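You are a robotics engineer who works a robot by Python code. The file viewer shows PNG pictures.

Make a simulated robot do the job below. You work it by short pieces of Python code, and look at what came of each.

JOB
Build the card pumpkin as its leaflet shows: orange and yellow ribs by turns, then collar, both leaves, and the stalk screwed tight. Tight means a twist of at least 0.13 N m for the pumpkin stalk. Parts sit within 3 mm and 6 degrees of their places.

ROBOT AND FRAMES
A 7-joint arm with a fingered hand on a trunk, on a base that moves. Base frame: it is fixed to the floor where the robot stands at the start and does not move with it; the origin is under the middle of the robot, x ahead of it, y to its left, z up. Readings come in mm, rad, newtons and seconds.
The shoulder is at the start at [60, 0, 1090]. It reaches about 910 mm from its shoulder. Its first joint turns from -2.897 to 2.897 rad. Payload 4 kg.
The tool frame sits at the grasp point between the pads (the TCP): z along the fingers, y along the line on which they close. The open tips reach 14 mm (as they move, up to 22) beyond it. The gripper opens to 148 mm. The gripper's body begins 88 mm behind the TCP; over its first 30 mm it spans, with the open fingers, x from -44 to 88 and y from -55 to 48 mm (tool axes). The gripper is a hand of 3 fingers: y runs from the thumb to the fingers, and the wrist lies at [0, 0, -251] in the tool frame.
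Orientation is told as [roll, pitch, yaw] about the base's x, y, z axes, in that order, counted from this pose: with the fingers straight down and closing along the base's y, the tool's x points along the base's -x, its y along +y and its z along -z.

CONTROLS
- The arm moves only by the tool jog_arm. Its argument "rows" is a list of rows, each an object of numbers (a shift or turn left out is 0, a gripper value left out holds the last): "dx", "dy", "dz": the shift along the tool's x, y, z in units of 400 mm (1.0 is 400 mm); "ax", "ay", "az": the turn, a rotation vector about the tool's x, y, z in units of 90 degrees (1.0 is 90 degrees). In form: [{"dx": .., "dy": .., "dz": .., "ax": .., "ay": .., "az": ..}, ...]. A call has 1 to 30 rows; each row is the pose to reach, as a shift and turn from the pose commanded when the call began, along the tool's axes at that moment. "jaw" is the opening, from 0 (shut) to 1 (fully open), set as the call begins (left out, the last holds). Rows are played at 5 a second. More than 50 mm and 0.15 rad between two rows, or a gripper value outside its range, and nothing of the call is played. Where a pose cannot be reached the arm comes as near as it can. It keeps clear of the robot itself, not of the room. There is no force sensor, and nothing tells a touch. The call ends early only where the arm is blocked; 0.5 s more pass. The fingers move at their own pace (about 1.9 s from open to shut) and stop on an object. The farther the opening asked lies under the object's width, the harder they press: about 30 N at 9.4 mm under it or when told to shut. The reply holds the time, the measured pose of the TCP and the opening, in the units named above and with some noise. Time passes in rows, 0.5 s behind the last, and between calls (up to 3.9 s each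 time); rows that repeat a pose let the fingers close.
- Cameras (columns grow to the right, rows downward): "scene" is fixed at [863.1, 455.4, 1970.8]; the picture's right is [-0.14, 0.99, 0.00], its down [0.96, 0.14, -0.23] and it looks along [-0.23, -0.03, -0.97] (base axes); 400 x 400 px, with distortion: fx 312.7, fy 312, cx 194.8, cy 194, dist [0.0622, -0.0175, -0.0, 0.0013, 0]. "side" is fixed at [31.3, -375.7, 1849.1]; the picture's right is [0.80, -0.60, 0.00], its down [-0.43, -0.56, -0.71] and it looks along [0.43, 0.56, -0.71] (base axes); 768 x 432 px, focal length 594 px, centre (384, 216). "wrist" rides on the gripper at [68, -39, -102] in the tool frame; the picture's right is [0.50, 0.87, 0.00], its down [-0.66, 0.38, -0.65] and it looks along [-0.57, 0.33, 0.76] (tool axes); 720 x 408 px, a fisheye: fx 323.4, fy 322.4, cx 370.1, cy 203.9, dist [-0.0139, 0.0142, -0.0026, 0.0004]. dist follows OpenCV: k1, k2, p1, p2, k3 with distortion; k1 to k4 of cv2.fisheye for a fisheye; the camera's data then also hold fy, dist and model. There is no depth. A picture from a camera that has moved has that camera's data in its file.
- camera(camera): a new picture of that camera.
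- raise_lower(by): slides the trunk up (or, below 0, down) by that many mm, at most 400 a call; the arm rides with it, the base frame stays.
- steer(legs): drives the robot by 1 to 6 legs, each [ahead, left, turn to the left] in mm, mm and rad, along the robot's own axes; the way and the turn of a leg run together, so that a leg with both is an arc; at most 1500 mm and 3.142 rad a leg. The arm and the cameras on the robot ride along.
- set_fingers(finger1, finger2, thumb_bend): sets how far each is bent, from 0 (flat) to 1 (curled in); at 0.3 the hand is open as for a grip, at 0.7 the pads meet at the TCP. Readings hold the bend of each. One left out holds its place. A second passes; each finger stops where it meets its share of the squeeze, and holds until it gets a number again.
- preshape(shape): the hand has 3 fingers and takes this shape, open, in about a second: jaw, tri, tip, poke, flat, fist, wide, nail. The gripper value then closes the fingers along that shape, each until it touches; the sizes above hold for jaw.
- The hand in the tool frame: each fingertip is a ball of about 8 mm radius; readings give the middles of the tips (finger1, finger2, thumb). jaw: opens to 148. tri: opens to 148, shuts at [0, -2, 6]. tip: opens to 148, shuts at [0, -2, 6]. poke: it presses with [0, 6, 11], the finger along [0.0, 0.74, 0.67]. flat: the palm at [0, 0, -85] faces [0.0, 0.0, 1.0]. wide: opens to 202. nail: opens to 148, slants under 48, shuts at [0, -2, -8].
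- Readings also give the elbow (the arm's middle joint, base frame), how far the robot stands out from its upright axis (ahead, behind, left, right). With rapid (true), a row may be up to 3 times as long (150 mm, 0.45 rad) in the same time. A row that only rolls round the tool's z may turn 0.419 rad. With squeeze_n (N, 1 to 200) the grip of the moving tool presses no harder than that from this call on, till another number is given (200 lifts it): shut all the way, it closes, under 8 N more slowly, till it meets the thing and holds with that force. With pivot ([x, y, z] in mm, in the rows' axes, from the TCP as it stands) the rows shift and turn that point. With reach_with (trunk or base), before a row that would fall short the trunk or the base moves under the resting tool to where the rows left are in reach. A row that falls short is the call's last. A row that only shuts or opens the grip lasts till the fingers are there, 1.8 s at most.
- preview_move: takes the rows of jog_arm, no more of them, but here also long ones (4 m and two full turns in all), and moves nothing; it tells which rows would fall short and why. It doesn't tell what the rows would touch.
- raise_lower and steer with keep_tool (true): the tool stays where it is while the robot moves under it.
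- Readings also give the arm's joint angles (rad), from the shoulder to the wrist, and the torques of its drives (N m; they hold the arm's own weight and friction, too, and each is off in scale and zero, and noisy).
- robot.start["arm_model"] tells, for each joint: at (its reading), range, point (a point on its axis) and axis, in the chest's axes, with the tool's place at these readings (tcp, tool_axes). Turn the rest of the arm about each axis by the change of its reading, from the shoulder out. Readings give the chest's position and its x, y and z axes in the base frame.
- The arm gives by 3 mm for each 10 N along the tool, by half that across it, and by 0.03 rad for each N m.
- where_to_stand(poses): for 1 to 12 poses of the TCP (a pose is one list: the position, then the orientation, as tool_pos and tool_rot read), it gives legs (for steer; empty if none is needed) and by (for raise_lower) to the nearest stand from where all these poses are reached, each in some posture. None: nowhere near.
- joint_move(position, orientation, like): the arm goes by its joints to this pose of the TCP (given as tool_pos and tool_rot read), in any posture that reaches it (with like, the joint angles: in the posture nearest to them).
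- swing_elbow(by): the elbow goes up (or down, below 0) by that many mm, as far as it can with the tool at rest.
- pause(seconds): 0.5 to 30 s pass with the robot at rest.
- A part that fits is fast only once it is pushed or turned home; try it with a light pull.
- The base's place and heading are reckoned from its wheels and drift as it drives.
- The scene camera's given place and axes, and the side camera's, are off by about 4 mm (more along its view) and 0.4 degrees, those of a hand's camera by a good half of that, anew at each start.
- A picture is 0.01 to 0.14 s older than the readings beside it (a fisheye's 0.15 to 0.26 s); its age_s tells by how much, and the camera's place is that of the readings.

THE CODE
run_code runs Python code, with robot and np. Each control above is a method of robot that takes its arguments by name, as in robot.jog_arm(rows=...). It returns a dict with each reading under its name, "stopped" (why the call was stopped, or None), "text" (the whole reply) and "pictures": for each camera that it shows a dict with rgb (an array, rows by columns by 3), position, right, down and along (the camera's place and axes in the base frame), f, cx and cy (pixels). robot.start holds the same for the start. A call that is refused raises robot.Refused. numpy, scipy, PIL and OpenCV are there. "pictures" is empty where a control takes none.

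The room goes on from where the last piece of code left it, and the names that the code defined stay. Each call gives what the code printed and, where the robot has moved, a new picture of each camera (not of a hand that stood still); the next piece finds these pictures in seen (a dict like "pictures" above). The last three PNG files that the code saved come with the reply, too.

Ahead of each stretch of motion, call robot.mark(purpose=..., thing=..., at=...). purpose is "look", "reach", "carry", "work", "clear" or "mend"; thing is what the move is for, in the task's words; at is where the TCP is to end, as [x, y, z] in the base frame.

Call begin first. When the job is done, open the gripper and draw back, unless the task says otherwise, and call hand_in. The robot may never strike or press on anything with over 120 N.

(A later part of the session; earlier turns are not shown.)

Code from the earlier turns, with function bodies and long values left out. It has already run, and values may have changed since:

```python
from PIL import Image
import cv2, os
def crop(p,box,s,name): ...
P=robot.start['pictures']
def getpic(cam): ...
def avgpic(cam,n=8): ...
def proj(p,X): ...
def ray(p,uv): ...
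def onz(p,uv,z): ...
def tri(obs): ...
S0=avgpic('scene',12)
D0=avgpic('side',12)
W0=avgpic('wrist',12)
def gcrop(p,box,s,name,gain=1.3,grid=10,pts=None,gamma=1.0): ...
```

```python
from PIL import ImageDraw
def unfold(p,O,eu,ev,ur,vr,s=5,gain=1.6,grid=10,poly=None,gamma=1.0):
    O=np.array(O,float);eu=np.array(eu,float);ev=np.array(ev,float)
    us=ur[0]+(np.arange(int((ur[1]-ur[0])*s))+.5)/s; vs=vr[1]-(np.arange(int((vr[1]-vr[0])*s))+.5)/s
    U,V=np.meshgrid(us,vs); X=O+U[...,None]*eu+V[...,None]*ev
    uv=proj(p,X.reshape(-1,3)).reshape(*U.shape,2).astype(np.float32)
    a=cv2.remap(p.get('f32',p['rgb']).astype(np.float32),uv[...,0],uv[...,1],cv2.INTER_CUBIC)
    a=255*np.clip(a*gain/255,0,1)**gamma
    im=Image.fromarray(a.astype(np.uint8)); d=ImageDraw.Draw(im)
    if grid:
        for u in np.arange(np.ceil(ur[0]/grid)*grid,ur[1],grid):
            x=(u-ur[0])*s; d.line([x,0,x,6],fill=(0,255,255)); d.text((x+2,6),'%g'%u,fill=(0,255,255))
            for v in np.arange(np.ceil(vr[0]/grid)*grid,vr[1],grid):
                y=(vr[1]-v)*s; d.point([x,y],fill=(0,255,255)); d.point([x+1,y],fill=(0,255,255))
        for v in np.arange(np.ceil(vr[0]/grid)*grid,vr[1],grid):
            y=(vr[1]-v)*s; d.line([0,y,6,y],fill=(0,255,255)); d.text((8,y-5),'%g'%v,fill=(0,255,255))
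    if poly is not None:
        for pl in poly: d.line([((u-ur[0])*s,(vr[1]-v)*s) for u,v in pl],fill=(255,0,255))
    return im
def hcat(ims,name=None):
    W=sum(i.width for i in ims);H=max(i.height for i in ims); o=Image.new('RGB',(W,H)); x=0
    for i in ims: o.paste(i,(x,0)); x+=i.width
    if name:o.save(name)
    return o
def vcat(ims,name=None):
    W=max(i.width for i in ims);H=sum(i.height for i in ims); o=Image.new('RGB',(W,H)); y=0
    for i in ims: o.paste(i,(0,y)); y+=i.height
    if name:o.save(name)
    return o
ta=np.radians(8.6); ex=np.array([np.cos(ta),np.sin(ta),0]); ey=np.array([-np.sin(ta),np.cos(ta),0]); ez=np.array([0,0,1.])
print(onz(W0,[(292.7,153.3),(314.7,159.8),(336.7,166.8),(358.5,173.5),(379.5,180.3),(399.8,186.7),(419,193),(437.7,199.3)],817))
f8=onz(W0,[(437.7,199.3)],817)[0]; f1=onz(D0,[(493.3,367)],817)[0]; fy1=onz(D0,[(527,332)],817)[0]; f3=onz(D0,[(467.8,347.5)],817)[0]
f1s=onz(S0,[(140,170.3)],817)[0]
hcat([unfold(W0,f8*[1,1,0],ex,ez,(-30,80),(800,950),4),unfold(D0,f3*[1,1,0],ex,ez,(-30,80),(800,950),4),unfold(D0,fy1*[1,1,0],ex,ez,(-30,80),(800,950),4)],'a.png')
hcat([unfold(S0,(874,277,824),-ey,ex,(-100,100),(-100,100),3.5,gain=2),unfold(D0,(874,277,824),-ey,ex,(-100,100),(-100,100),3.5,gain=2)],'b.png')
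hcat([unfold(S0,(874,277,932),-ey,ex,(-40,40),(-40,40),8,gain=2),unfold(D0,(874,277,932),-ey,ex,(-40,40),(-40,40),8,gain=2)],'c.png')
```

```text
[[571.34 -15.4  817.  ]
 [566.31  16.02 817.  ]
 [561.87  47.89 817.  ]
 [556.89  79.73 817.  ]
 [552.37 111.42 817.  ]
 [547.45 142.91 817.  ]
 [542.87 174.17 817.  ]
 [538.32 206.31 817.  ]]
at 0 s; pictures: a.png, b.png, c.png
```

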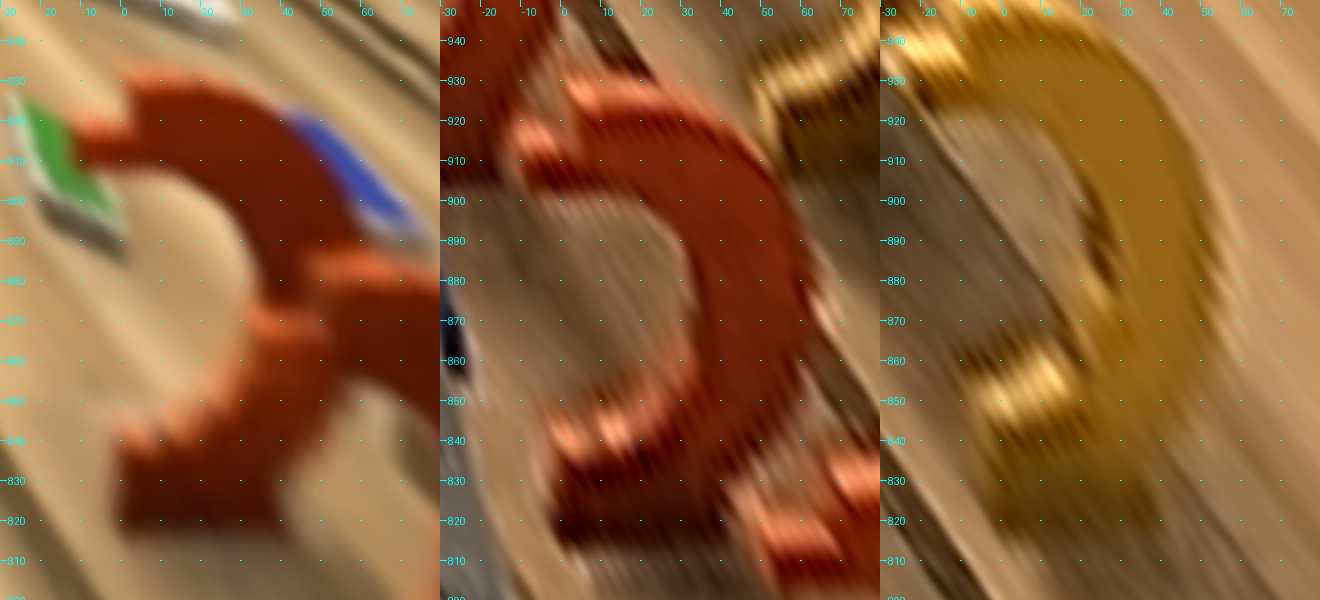

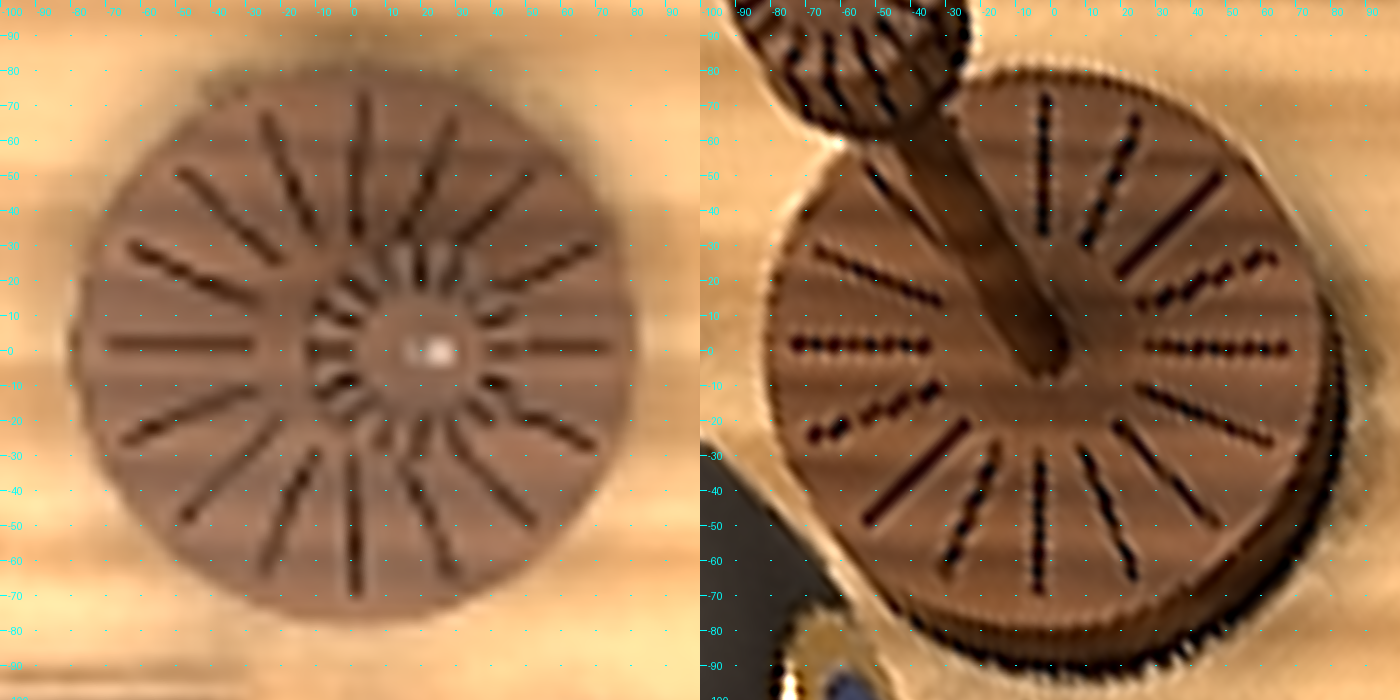

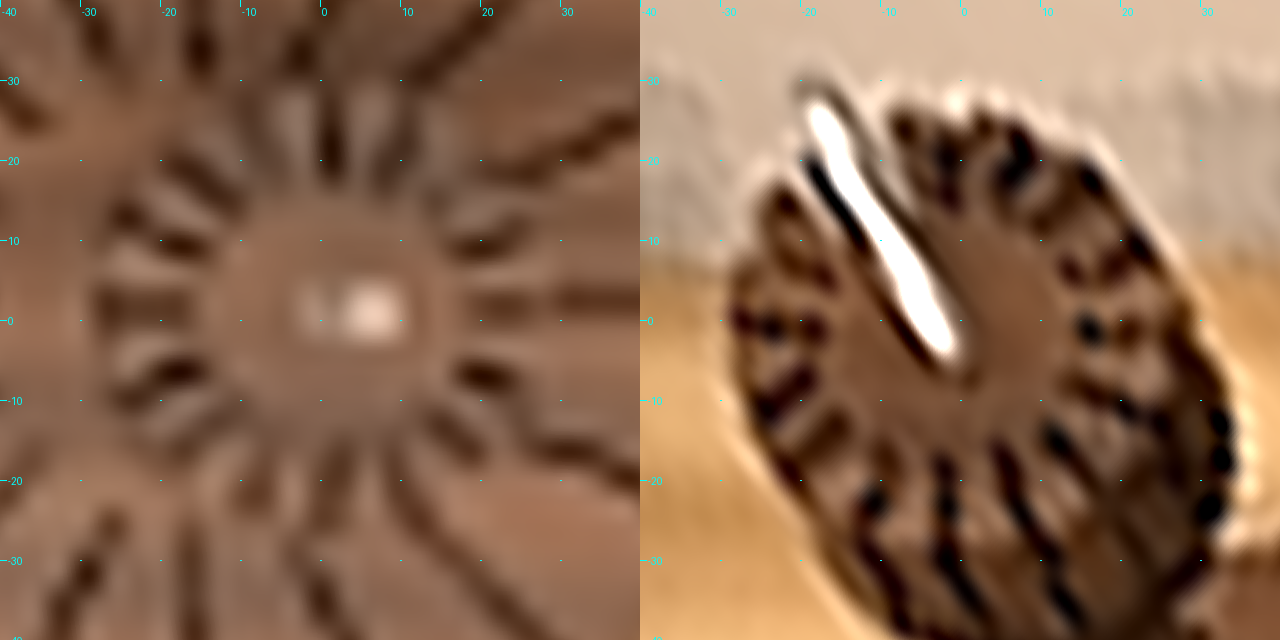

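```python
from scipy.spatial.transform import Rotation as Rot
R0=np.diag([-1.,1,-1])
def Rof(rpy): return Rot.from_euler('xyz',rpy).as_matrix()@R0
def rpyof(R): return Rot.from_matrix(R@R0.T).as_euler('xyz')
st=robot.start; Rt=Rof(st['tool_rot']); pt=np.array(st['tool_pos'])
print('cam in tool',Rt.T@(W0['position']-pt)); print(np.round(np.array([Rt.T@W0[k] for k in('right','down','along')]),4).tolist())
def fingerview(p,pt,Rt,s=4):
    ims=[]
    for az in(-90,30):
        e=Rt@np.array([np.cos(np.radians(az)),np.sin(np.radians(az)),0])
        ims.append(unfold(p,pt,e,-Rt[:,2],(-20,110),(-30,120),s,gain=1.8))
    return ims
hcat(fingerview(W0,pt,Rt,4.5),'a.png')
def T2B(X,Y,z): return X*ex+Y*ey+z*ez
for X in (900,940,975,1000,1050,1100):
    p=T2B(X,143,925)
    try:
        r=robot.where_to_stand(poses=[[*map(float,p),0,0,0.15]]); print(X,r['text'])
    except robot.Refused as e: print(X,'ref',e)
```

```text
cam in tool [  67.2   -38.3  -101.99]
[[0.5, 0.866, 0.0008], [-0.6546, 0.3786, -0.6542], [-0.567, 0.3266, 0.7562]]
900 legs: [[225.0, 150.0, 0.0]]
by: 0.0
940 legs: None
by: None
975 legs: None
by: None
1000 legs: None
by: None
1050 legs: None
by: None
1100 legs: None
by: None
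at 0 s; pictures: scene, wrist, side, a.png
```

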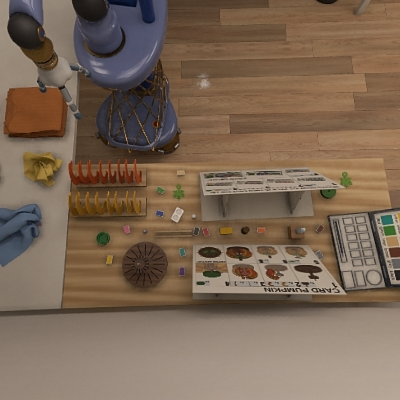

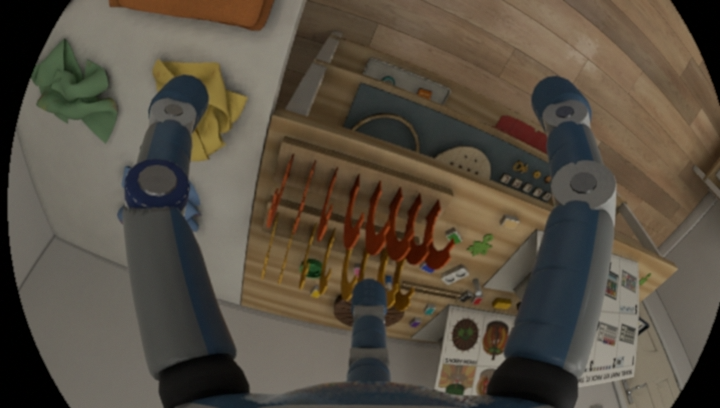

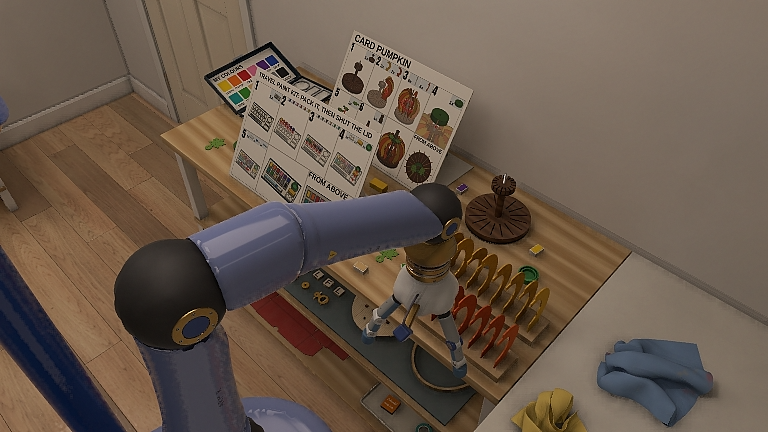

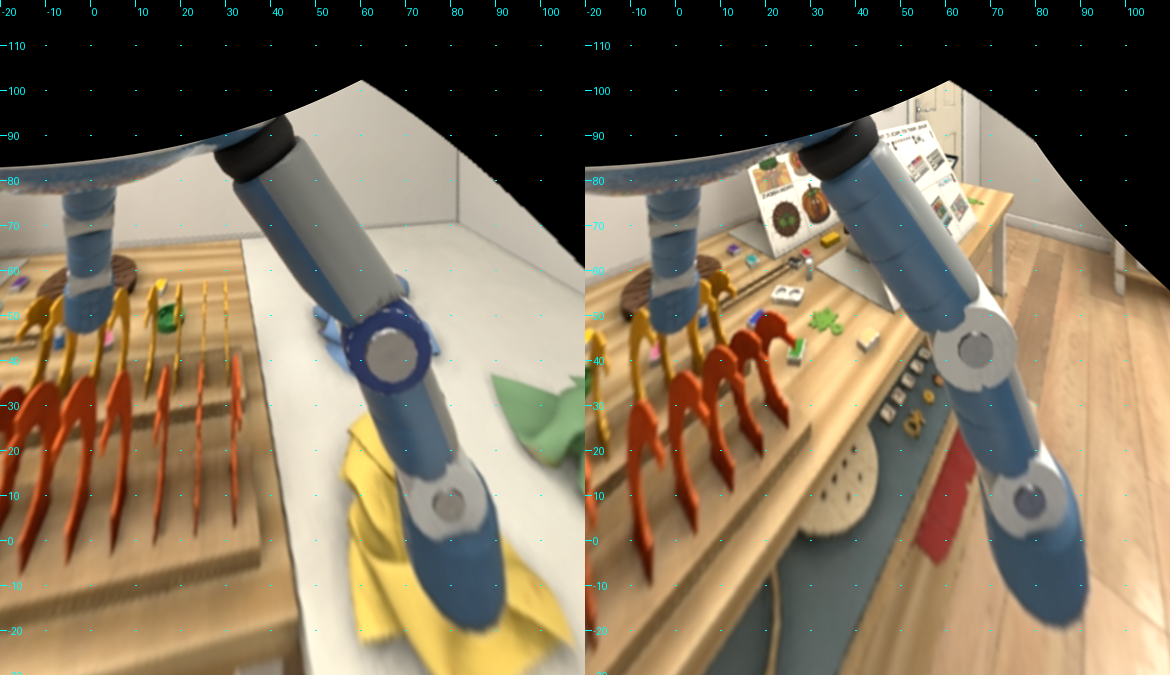

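```python
for X,Y in [(905,143),(915,143),(925,143),(935,143),(905,60),(905,250),(905,330),(905,420),(920,330),(935,330),(950,330),(920,500),(935,500),(950,500),(965,500)]:
    p=T2B(X,Y,925)
    r=robot.where_to_stand(poses=[[*map(float,p),0,0,0.15]]); L=r['legs']
    if L:
        b=np.array([L[0][0],L[0][1],0]); print(X,Y,L,r['by'],'table coords',b@ex,b@ey)
    else: print(X,Y,L)
gcrop(S0,(60,0,200,165),7,'a.png',gain=1.8,gamma=0.8)
```

```text
905 143 [[225.0, 150.0, 0.0]] 0.0 table coords 244.90048725213273 114.66800488221622
915 143 [[225.0, 150.0, 0.0]] 0.0 table coords 244.90048725213273 114.66800488221622
925 143 [[225.0, 150.0, 0.0]] 0.0 table coords 244.90048725213273 114.66800488221622
935 143 None
905 60 [[225.0, 150.0, 0.0]] 0.0 table coords 244.90048725213273 114.66800488221622
905 250 [[225.0, 150.0, 0.0]] 0.0 table coords 244.90048725213273 114.66800488221622
905 330 None
905 420 [[150.0, 525.0, 0.0]] 0.0 table coords 226.81951246499835 496.6667985331216
920 330 None
935 330 None
950 330 None
920 500 None
935 500 None
950 500 None
965 500 None
at 0 s; pictures: scene, wrist, side, a.png
```

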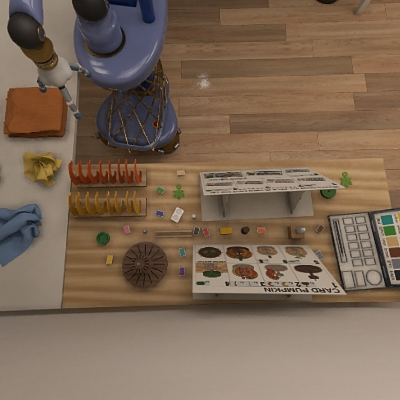

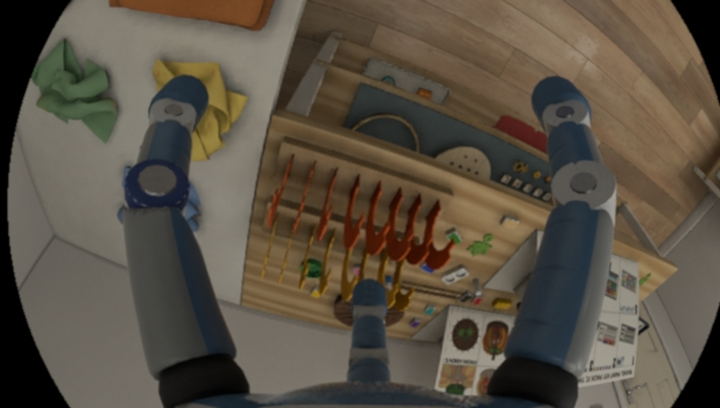

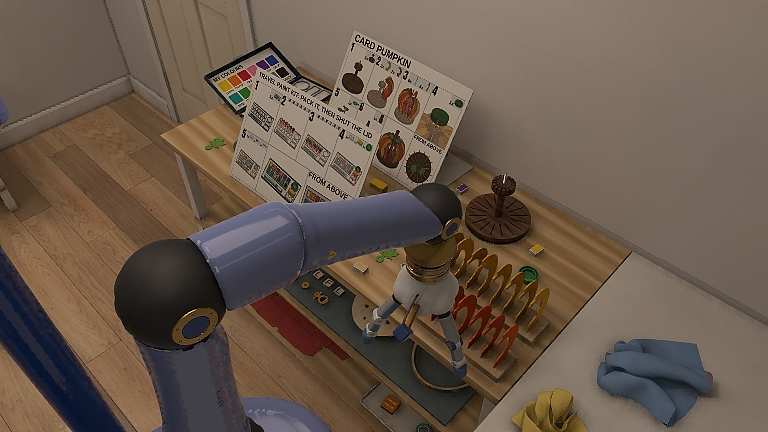

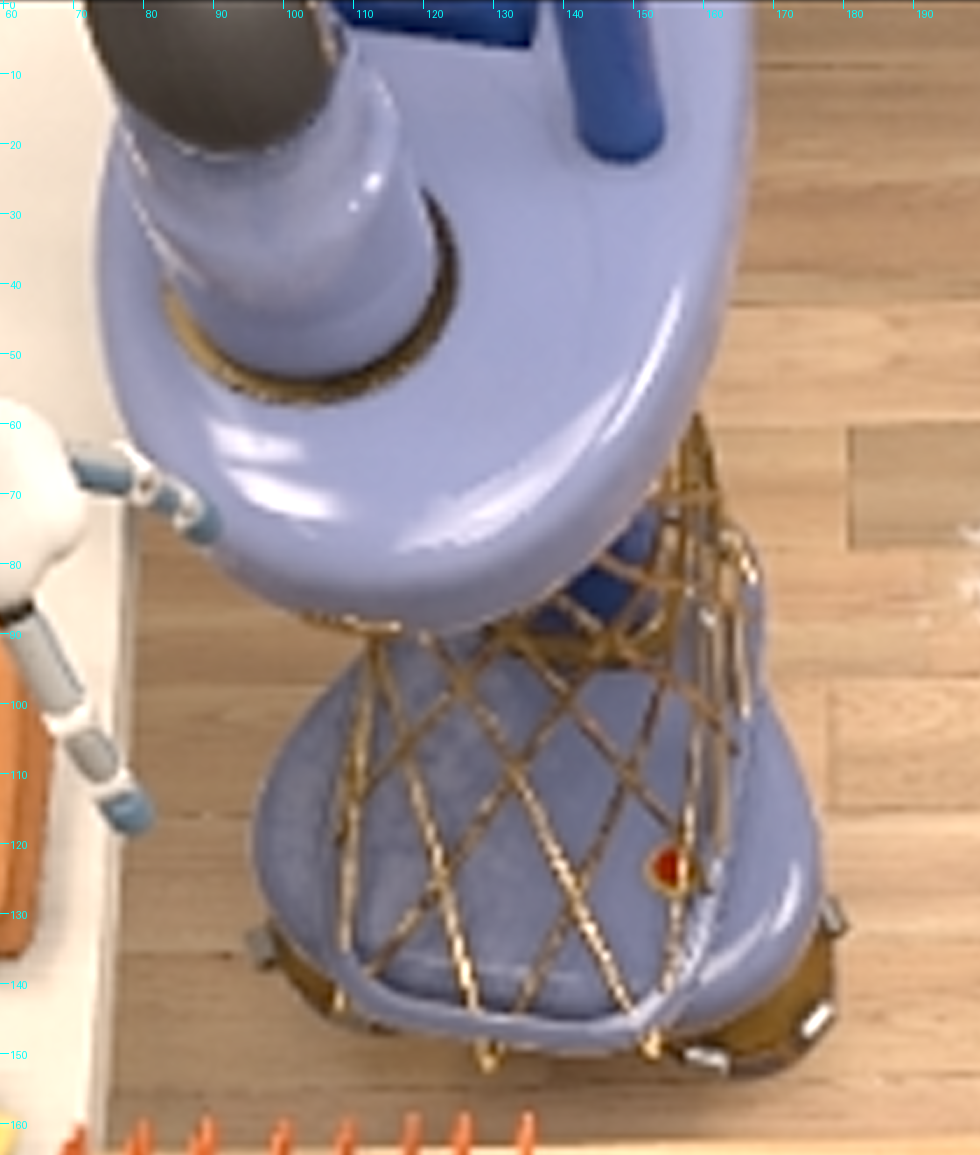

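```python
ps=[getpic('wrist') for i in range(8)]
for p in ps: print(p['position'],np.round(p['right'],4).tolist(),np.round(p['along'],4).tolist(),p['age_s'])
r=robot.camera(camera='wrist'); print(r.keys()); print(r['text'])
AM=robot.start['arm_model']; AQ=np.array(AM['at']); AP=np.array(AM['point']); AA=np.array(AM['axis']); AA/=np.linalg.norm(AA,axis=1,keepdims=True); ARG=np.array(AM['range'])
def fk(q):
    R=np.eye(3); t=np.zeros(3); pts=[];axs=[]
    for i in range(7):
        pts.append(R@AP[i]+t); axs.append(R@AA[i])
        Ri=Rot.from_rotvec(AA[i]*(q[i]-AQ[i])).as_matrix()
        t=R@(AP[i]-Ri@AP[i])+t; R=R@Ri
    return R@np.array(AM['tcp'])+t, R@np.array(AM['tool_axes']).T, np.array(pts), np.array(axs)
q=AQ.copy()
for q4 in (0.035,0.1,0.2,0.3,0.4,0.5,0.7):
    q[3]=q4; _,_,pts,_=fk(q); print(q4,np.linalg.norm(pts[5]-pts[1]))
r=robot.preview_move(rows=[{'az':1.0},{'az':2.0},{'az':2.8}]); print(r['text'])
r=robot.preview_move(rows=[{'az':-.5},{'az':-.9},{'az':-1.2},{'az':-2}]); print(r['text'])
```

```text
[ 320.5  -37.4 1187.7] [-0.5, 0.866, -0.0012] [0.5662, 0.3258, -0.7571] 0.227
[ 320.5  -37.4 1187.7] [-0.5, 0.866, -0.0012] [0.5662, 0.3258, -0.7571] 0.227
[ 320.5  -37.4 1187.7] [-0.5, 0.866, -0.0012] [0.5662, 0.3258, -0.7571] 0.227
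[ 320.5  -37.4 1187.7] [-0.5, 0.866, -0.0012] [0.5662, 0.3258, -0.7571] 0.227
[ 320.5  -37.4 1187.7] [-0.5, 0.866, -0.0012] [0.5662, 0.3258, -0.7571] 0.227
[ 320.5  -37.4 1187.7] [-0.5, 0.866, -0.0012] [0.5662, 0.3258, -0.7571] 0.227
[ 320.5  -37.4 1187.7] [-0.5, 0.866, -0.0012] [0.5662, 0.3258, -0.7571] 0.227
[ 320.5  -37.4 1187.7] [-0.5, 0.866, -0.0012] [0.5662, 0.3258, -0.7571] 0.227
dict_keys(['stopped', 'text', 'taken', 'pictures'])
taken
0.035 661.1791179131476
0.1 662.8261027086022
0.2 663.9931234193664
0.3 663.501155301149
0.4 661.3514294633354
0.5 657.5493254671026
0.7 645.0301537047638
every row is in reach
fingertips at the last pose, as now bent (base frame): [[370.0, -79.0, 1081.0], [326.0, 56.0, 1081.0], [465.0, 27.0, 1081.0]]
would fall short: row 4 (row 4: joint 6, 7 at its end (1 is at the shoulder); short by 1.0 mm and 0.471 rad; another posture of the arm reaches the last pose; with reach_with the robot looks for a place from which the rows are in reach)
fingertips at the last pose, as now bent (base frame): [[458.0, -39.0, 1081.0], [316.0, -39.0, 1081.0], [387.0, 84.0, 1081.0]]
at 0 s; pictures: scene, wrist, side
```

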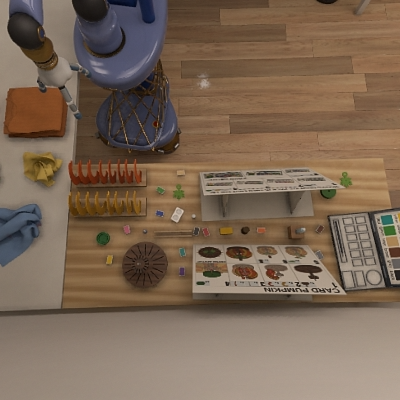

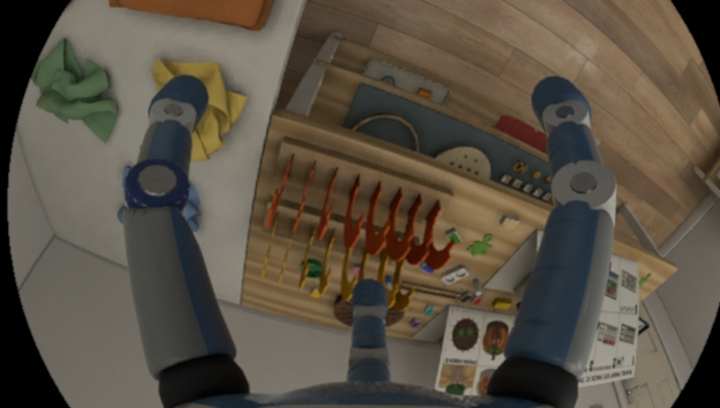

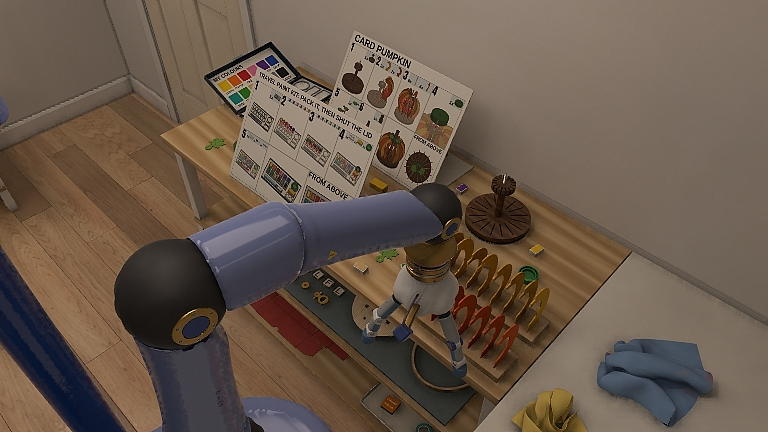

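```python
import time, pickle
print('same image?',np.abs(ps[0]['rgb'].astype(int)-ps[1]['rgb']).mean())
LOG=[]
def brief(r):
    print({k:r[k] for k in ('stopped','time_s','tool_pos','tool_rot','width','bend','fingertips','joint angles','elbow','robot x, y, heading','stands out','trunk travel left (down, up)') if k in r})
d=T2B(262,135,0)[:2]; h=0.15
v=np.array([[np.cos(h/2),np.sin(h/2)],[-np.sin(h/2),np.cos(h/2)]])@d
print(d,v)
robot.mark(purpose='reach',thing='first orange rib',at=[float(x) for x in T2B(600,123,925)])
r=robot.steer(legs=[[float(v[0]),float(v[1]),h]]); brief(r); LOG.append(r)
W1=r['pictures'].get('wrist')
r=robot.raise_lower(by=60); brief(r); LOG.append(r)
```

```text
same image? 6.313503086419753
[238.87 172.66] [251.13 154.28]
{'stopped': None, 'time_s': 2.3, 'tool_pos': [623.2, 230.3, 1087.3], 'tool_rot': [0.002, 0.0, 0.148], 'width': 147.8, 'bend': [0.3, 0.3, 0.3], 'fingertips': [[70.7, 40.8, 5.4], [-71.1, 41.0, 6.2], [-0.4, -81.9, 5.7]], 'joint angles': [-0.264, -0.066, -0.248, 2.03, -0.017, 1.176, -1.546], 'elbow': [314.3, 175.3, 1430.6], 'robot x, y, heading': [237.5, 171.2, 0.148], 'stands out': [470.0, 336.0, 335.0, 312.0], 'trunk travel left (down, up)': [-525.0, 65.0]}
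{'stopped': None, 'time_s': 3.6, 'tool_pos': [622.4, 229.6, 1145.6], 'tool_rot': [0.002, 0.001, 0.148], 'width': 147.8, 'bend': [0.3, 0.3, 0.3], 'fingertips': [[70.7, 40.8, 5.4], [-71.1, 41.0, 6.2], [-0.4, -81.9, 5.7]], 'joint angles': [-0.284, -0.065, -0.267, 2.032, -0.019, 1.175, -1.545], 'elbow': [314.3, 177.2, 1490.8], 'robot x, y, heading': [237.2, 171.0, 0.148], 'stands out': [470.0, 336.0, 336.0, 312.0], 'trunk travel left (down, up)': [-585.0, 5.0]}
at 4 s; pictures: scene, wrist, side
```

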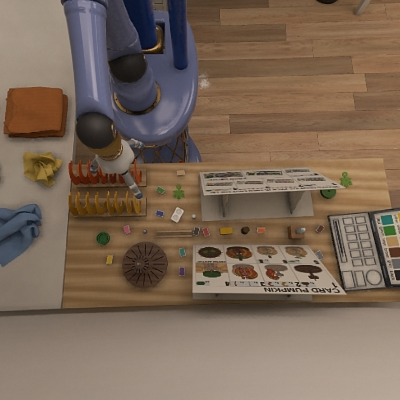

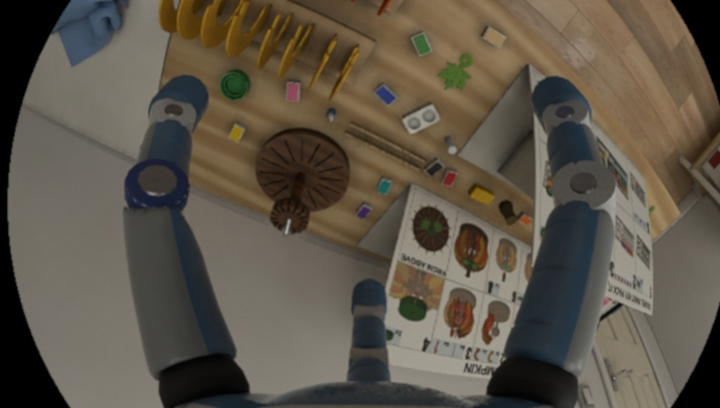

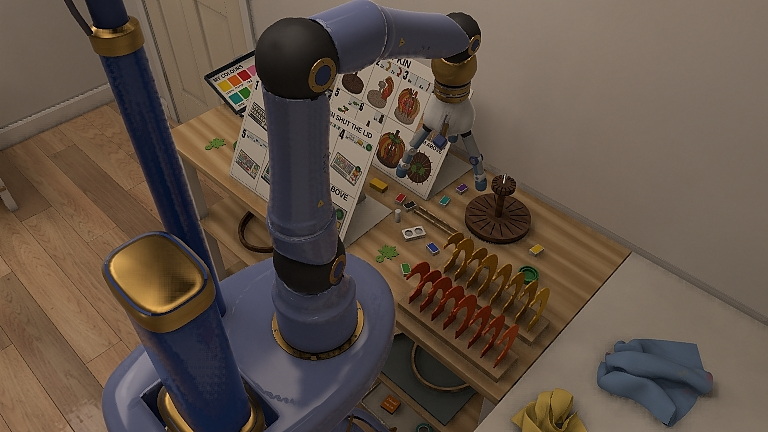

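```python
W2=avgpic('wrist',16); D2=avgpic('side',12); S2=avgpic('scene',12)
r=LOG[-1]; pt=np.array(r['tool_pos']); Rt=Rof(r['tool_rot'])
print('cam in tool',Rt.T@(W2['position']-pt), W2['position'], r['chest position'])
gcrop(W2,(230,100,380,250),7,'a.png',gain=2.0,gamma=0.8)
gcrop(D2,(390,160,570,390),5,'b.png',gain=1.6)
# leaflet plane
LT_R=np.array([927.2,457.8,1066.]); LT_L=np.array([868.,870.5,1066.])
LB_R=onz(S0,[(192.5,244)],808)[0]; print(LB_R)
eu=-ey; ev=(LT_R-LB_R); ev-=ey*(ev@ey); print(np.linalg.norm(ev)); ev/=np.linalg.norm(ev)
unfold(W2,LB_R,eu,ev,(-330,10),(-10,310),3.5,gain=1.7,grid=0).save('c.png')
```

```text
cam in tool [  67.63  -39.07 -101.81] [ 561.4  180.8 1247.4] [241.3, 170.4, 1149.6]
[780.56 434.92 808.  ]
297.64113257637496
at 4 s; pictures: a.png, b.png, c.png
```

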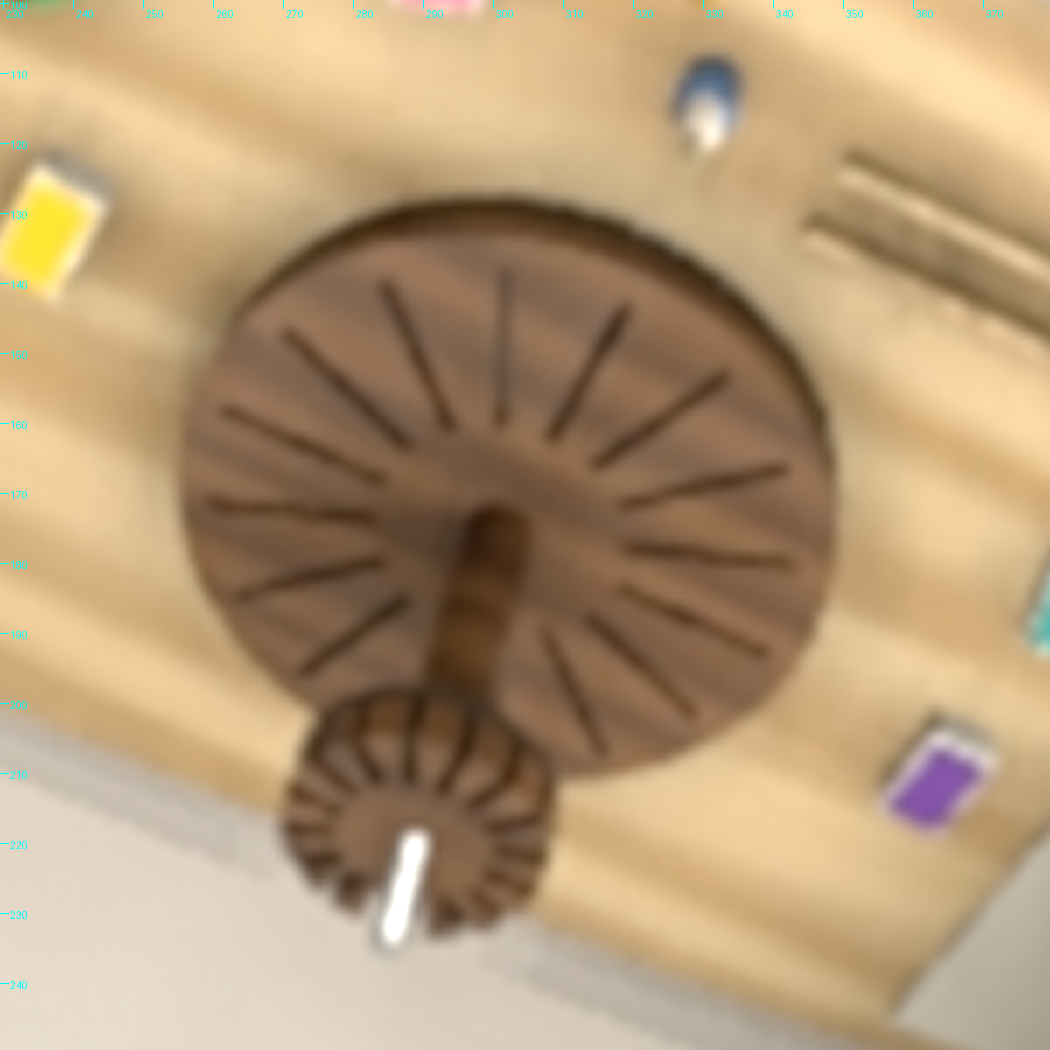

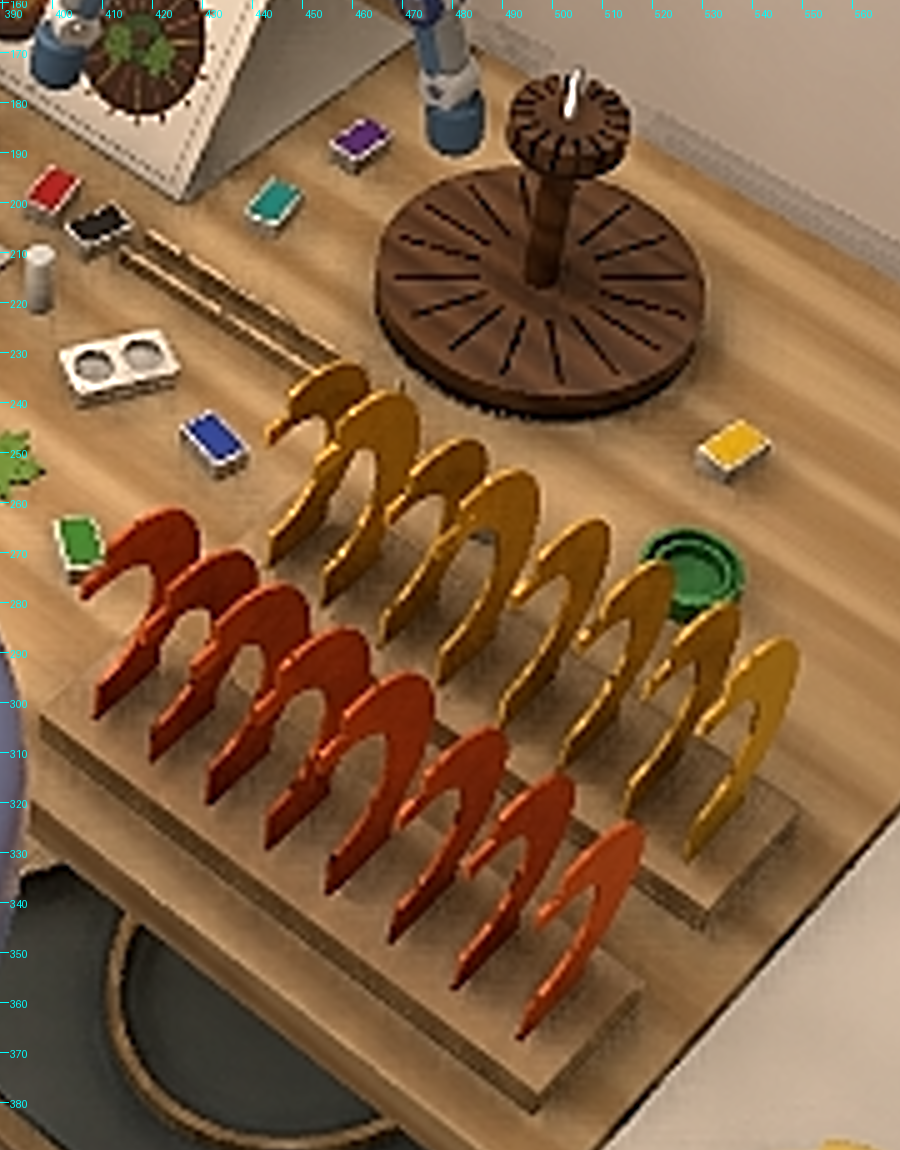

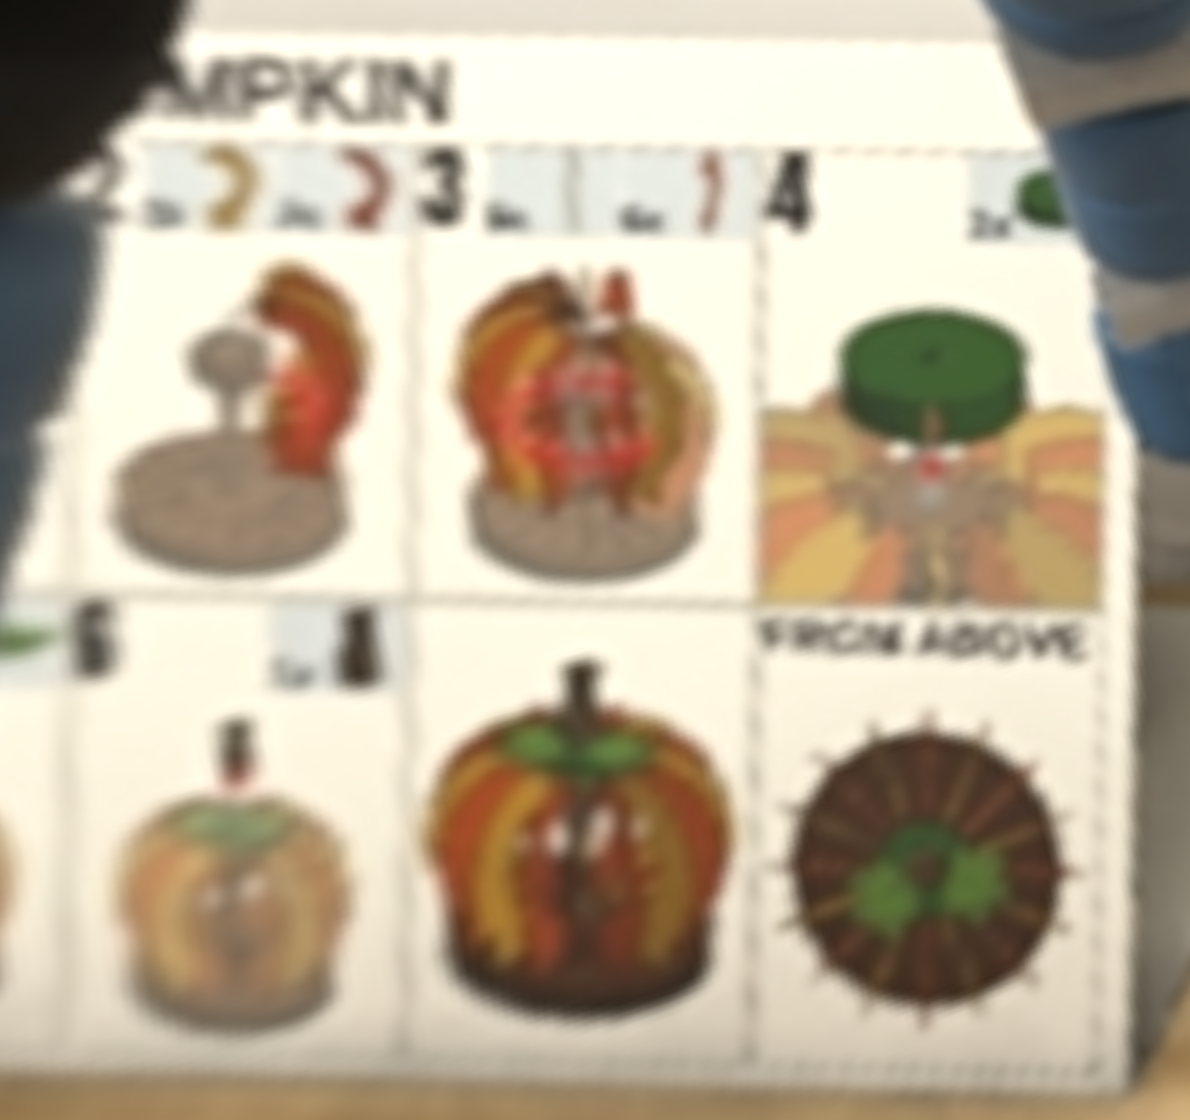

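```python
from scipy.optimize import least_squares
from scipy.ndimage import map_coordinates, gaussian_filter
for r in LOG: print(r['chest position'],r['chest axes'],r['joint torques'])
def samp(img,uv):
    uv=np.asarray(uv); sh=uv.shape[:-1]; m=uv.reshape(-1,1,2).astype(np.float32)
    if img.ndim==2: return map_coordinates(img,[uv[...,1],uv[...,0]],order=3,mode='nearest')
    return np.stack([map_coordinates(img[...,c],[uv[...,1],uv[...,0]],order=3,mode='nearest') for c in range(3)],-1)
def er(a): return np.array([np.cos(a),np.sin(a),0.])
def et(a): return np.array([-np.sin(a),np.cos(a),0.])
# manual slot ends from W2 crop (7x, origin 230,100)
def c2(x,y,x0=230,y0=100,s=7): return (x0+x/s-.5,y0+y/s-.5)
outer={180:c2(629,304),157.5:c2(728,374),135:c2(789,467),112.5:c2(795,565),90:c2(768,655),67.5:c2(698,718),45:c2(604,753),202.5:c2(505,268),225:c2(383,282),247.5:c2(283,329),270:c2(221,407),292.5:c2(207,503),315:c2(237,598),337.5:c2(300,675)}
inner={180:c2(551,440),157.5:c2(593,467),135:c2(620,506),112.5:c2(626,548),90:c2(619,587),67.5:c2(589,616),45:c2(542,626),202.5:c2(501,428),225:c2(454,433),247.5:c2(413,448),270:c2(389,483),292.5:c2(380,519),315:c2(386,562),337.5:c2(410,601)}
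def res(x):
    o=[]
    for D,rr in((outer,x[3]),(inner,x[4])):
        for a,uv in D.items(): o+=list(proj(W2,np.array([x[0],x[1],822])+rr*er(np.radians(a)+x[2]))[0]-uv)
    return o
s=least_squares(res,[874,277,0.15,72,30]); print(s.x,np.degrees(s.x[2]),np.std(s.fun))
print('hub',tri([(W2,c2(415,838)),(D2,(503.3,182.3))]),'pin',tri([(W2,c2(392,935)),(D2,(505.3,173.6))]))
for n,a,b in [('purple',(181.3,270.7),(462,186.8))]: print(tri([(S2,a),(D2,b),(W2,c2(936,787))]))
# feet in racks from side picture (5x, origin 390,160)
cb=lambda x,y:c2(x,y,390,160,5)
print(np.c_[(P:=onz(D2,[cb(519,1038),cb(454,989),cb(391,942),cb(329,894),cb(268,849),cb(209,804),cb(153,760),cb(97,718)],816))@ex,P@ey])
print(np.c_[(P:=onz(D2,[cb(688,861),cb(626,817),cb(563,770),cb(502,727),cb(443,686),cb(384,648),cb(325,605),cb(271,567)],816))@ex,P@ey])
```

```text
[239.9, 171.8, 1090.1] [[0.989, 0.1478, 0.0], [-0.1478, 0.989, 0.0], [0.0, 0.0, 1.0]] [-0.17, -4.87, -0.02, -5.69, 0.07, -0.1, 0.01]
[241.3, 170.4, 1149.6] [[0.989, 0.1476, 0.0], [-0.1476, 0.989, -0.0001], [0.0, 0.0001, 1.0]] [-0.06, -4.74, -0.02, -6.06, -0.07, 0.07, 0.06]
[871.9  281.57   0.13  71.66  30.15] 7.679946625717883 0.3230703730061933
hub (array([874.7 , 281.99, 926.15]), [array([-0.6,  1.3]), array([-0.4,  0.7])]) pin (array([878.93, 284.03, 949.12]), [array([-0.4,  1.4]), array([-0.4,  0.8])])
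(array([877.96, 411.57, 817.83]), [array([ 0.8, -0.5]), array([-0. ,  0.3]), array([-1.9,  0.6])])
[[564.41 -99.74]
 [564.05 -67.93]
 [563.51 -36.42]
 [563.62  -4.07]
 [562.89  27.91]
 [562.72  60.11]
 [563.06  91.9 ]
 [562.63 123.8 ]]
[[679.44 -99.69]
 [679.49 -68.64]
 [680.5  -35.57]
 [680.44  -3.48]
 [680.12  28.13]
 [678.5   59.48]
 [679.04  93.36]
 [678.93 124.65]]
at 4 s; pictures: none, as the robot has not moved
```

```python
class ST: pass
G=ST(); G.p=np.array([622.8,229.9,1146.3]); G.R=Rof([0,0,0.148]); G.last=LOG[-1]; G.jaw=1.0
def Rz(a): return Rot.from_rotvec([0,0,a]).as_matrix()
def Rtool(yaw,tilt=0,roll=0):
    # yaw: direction of the tool's -x (outward of a rib); tilt>0 leans the wrist that way
    return Rz(yaw)@Rot.from_euler('y',tilt).as_matrix()@Rot.from_euler('x',roll).as_matrix()@R0
def mkrows(poses):
    rows=[]; prev=np.zeros(3)
    for p,R in poses:
        d=G.R.T@(np.array(p)-G.p)/400
        v=Rot.from_matrix(G.R.T@R).as_rotvec(); a=np.linalg.norm(v)
        if a>1e-6:
            c=[v/a*(a+2*np.pi*k) for k in(-1,0,1)]; v=min(c,key=lambda w:np.linalg.norm(w-prev))
        prev=v; w=v/(np.pi/2)
        rows.append(dict(dx=float(d[0]),dy=float(d[1]),dz=float(d[2]),ax=float(w[0]),ay=float(w[1]),az=float(w[2])))
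    return rows
def play(poses,jaw=None,**kw):
    out=None
    for i in range(0,len(poses),30):
        part=poses[i:i+30]; a=dict(rows=mkrows(part),**kw)
        if jaw is not None and i==0: a['jaw']=float(jaw); G.jaw=jaw
        r=robot.jog_arm(**a); G.last=r; out=r
        LOG.append({k:v for k,v in r.items() if k!='pictures'})
        G.p=np.array(part[-1][0],float); G.R=part[-1][1]
        if r['stopped']:
            print('STOPPED',r['text']); G.p=np.array(r['tool_pos']); G.R=Rof(r['tool_rot']); break
    return out
def line(p1,R1=None,step=45,rstep=0.14,p0=None,R0_=None,ease=False,n=None):
    p0=G.p if p0 is None else np.array(p0,float); Ra=G.R if R0_ is None else R0_; R1=Ra if R1 is None else R1
    v=Rot.from_matrix(Ra.T@R1).as_rotvec(); p1=np.array(p1,float)
    k=1.5 if ease else 1
    if n is None: n=max(1,int(np.ceil(k*max(np.linalg.norm(p1-p0)/step,np.linalg.norm(v)/rstep))))
    ts=np.arange(1,n+1)/n
    if ease: ts=ts*ts*(3-2*ts)
    return [(p0+(p1-p0)*t,Ra@Rot.from_rotvec(v*t).as_matrix()) for t in ts]
def preview(poses):
    r=robot.preview_move(rows=mkrows(poses)); print(r['text']); return r
def mark(purpose,thing,at): robot.mark(purpose=purpose,thing=thing,at=[round(float(x),1) for x in at])
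def meas(r=None):
    r=r or G.last; return np.array(r['tool_pos']),Rof(r['tool_rot'])
def rep(r=None):
    r=r or G.last; p,R=meas(r)
    print('t',r['time_s'],'stop',r['stopped'],'pos',p,'err',p-G.p,'rot err(mrad)',1000*Rot.from_matrix(R@G.R.T).as_rotvec(),'w',r['width'],'bend',r['bend'],'\n  tips',r['fingertips'],'q',r['joint angles'],'tq',r['joint torques'],'trunk',r['trunk travel left (down, up)'][1])
VIEWS=[]
def look(n=8,tag=''):
    p=avgpic('wrist',n); p['tag']=tag; p['r']={k:v for k,v in G.last.items() if k!='pictures'}; p['cmd']=(G.p.copy(),G.R.copy()); VIEWS.append(p); return p
tgt=T2B(591,-96,978); mark('reach','orange rib 1',tgt)
r=play(line(tgt,Rtool(ta),ease=True),jaw=0.13); rep()
W3=look(12,'above O1'); D3=avgpic('side',8)
pt,Rt=meas(); print(Rt.T@(W3['position']-pt))
hcat(fingerview(W3,pt,Rt,5),'a.png')
gcrop(W3,(160,0,680,400),2.5,'b.png',gain=1.6,grid=20)
```

```text
t 6.1 stop None pos [598.3  -7.1 978.9] err [-0.41 -0.55  0.9 ] rot err(mrad) [ 2.97  0.45 -2.1 ] w 24.4 bend [0.66, 0.66, 0.62] 
  tips [[12.8, 8.7, 4.2], [-13.2, 8.1, 5.3], [0.3, -21.5, 4.6]] q [0.239, 0.318, -0.527, 2.208, 0.257, 0.674, -2.517] tq [-0.54, -7.15, -1.18, -4.02, -0.07, -0.15, 0.06] trunk 5.0
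[  67.29  -40.72 -101.72]
at 6 s; pictures: scene, wrist, side, a.png, b.png
```

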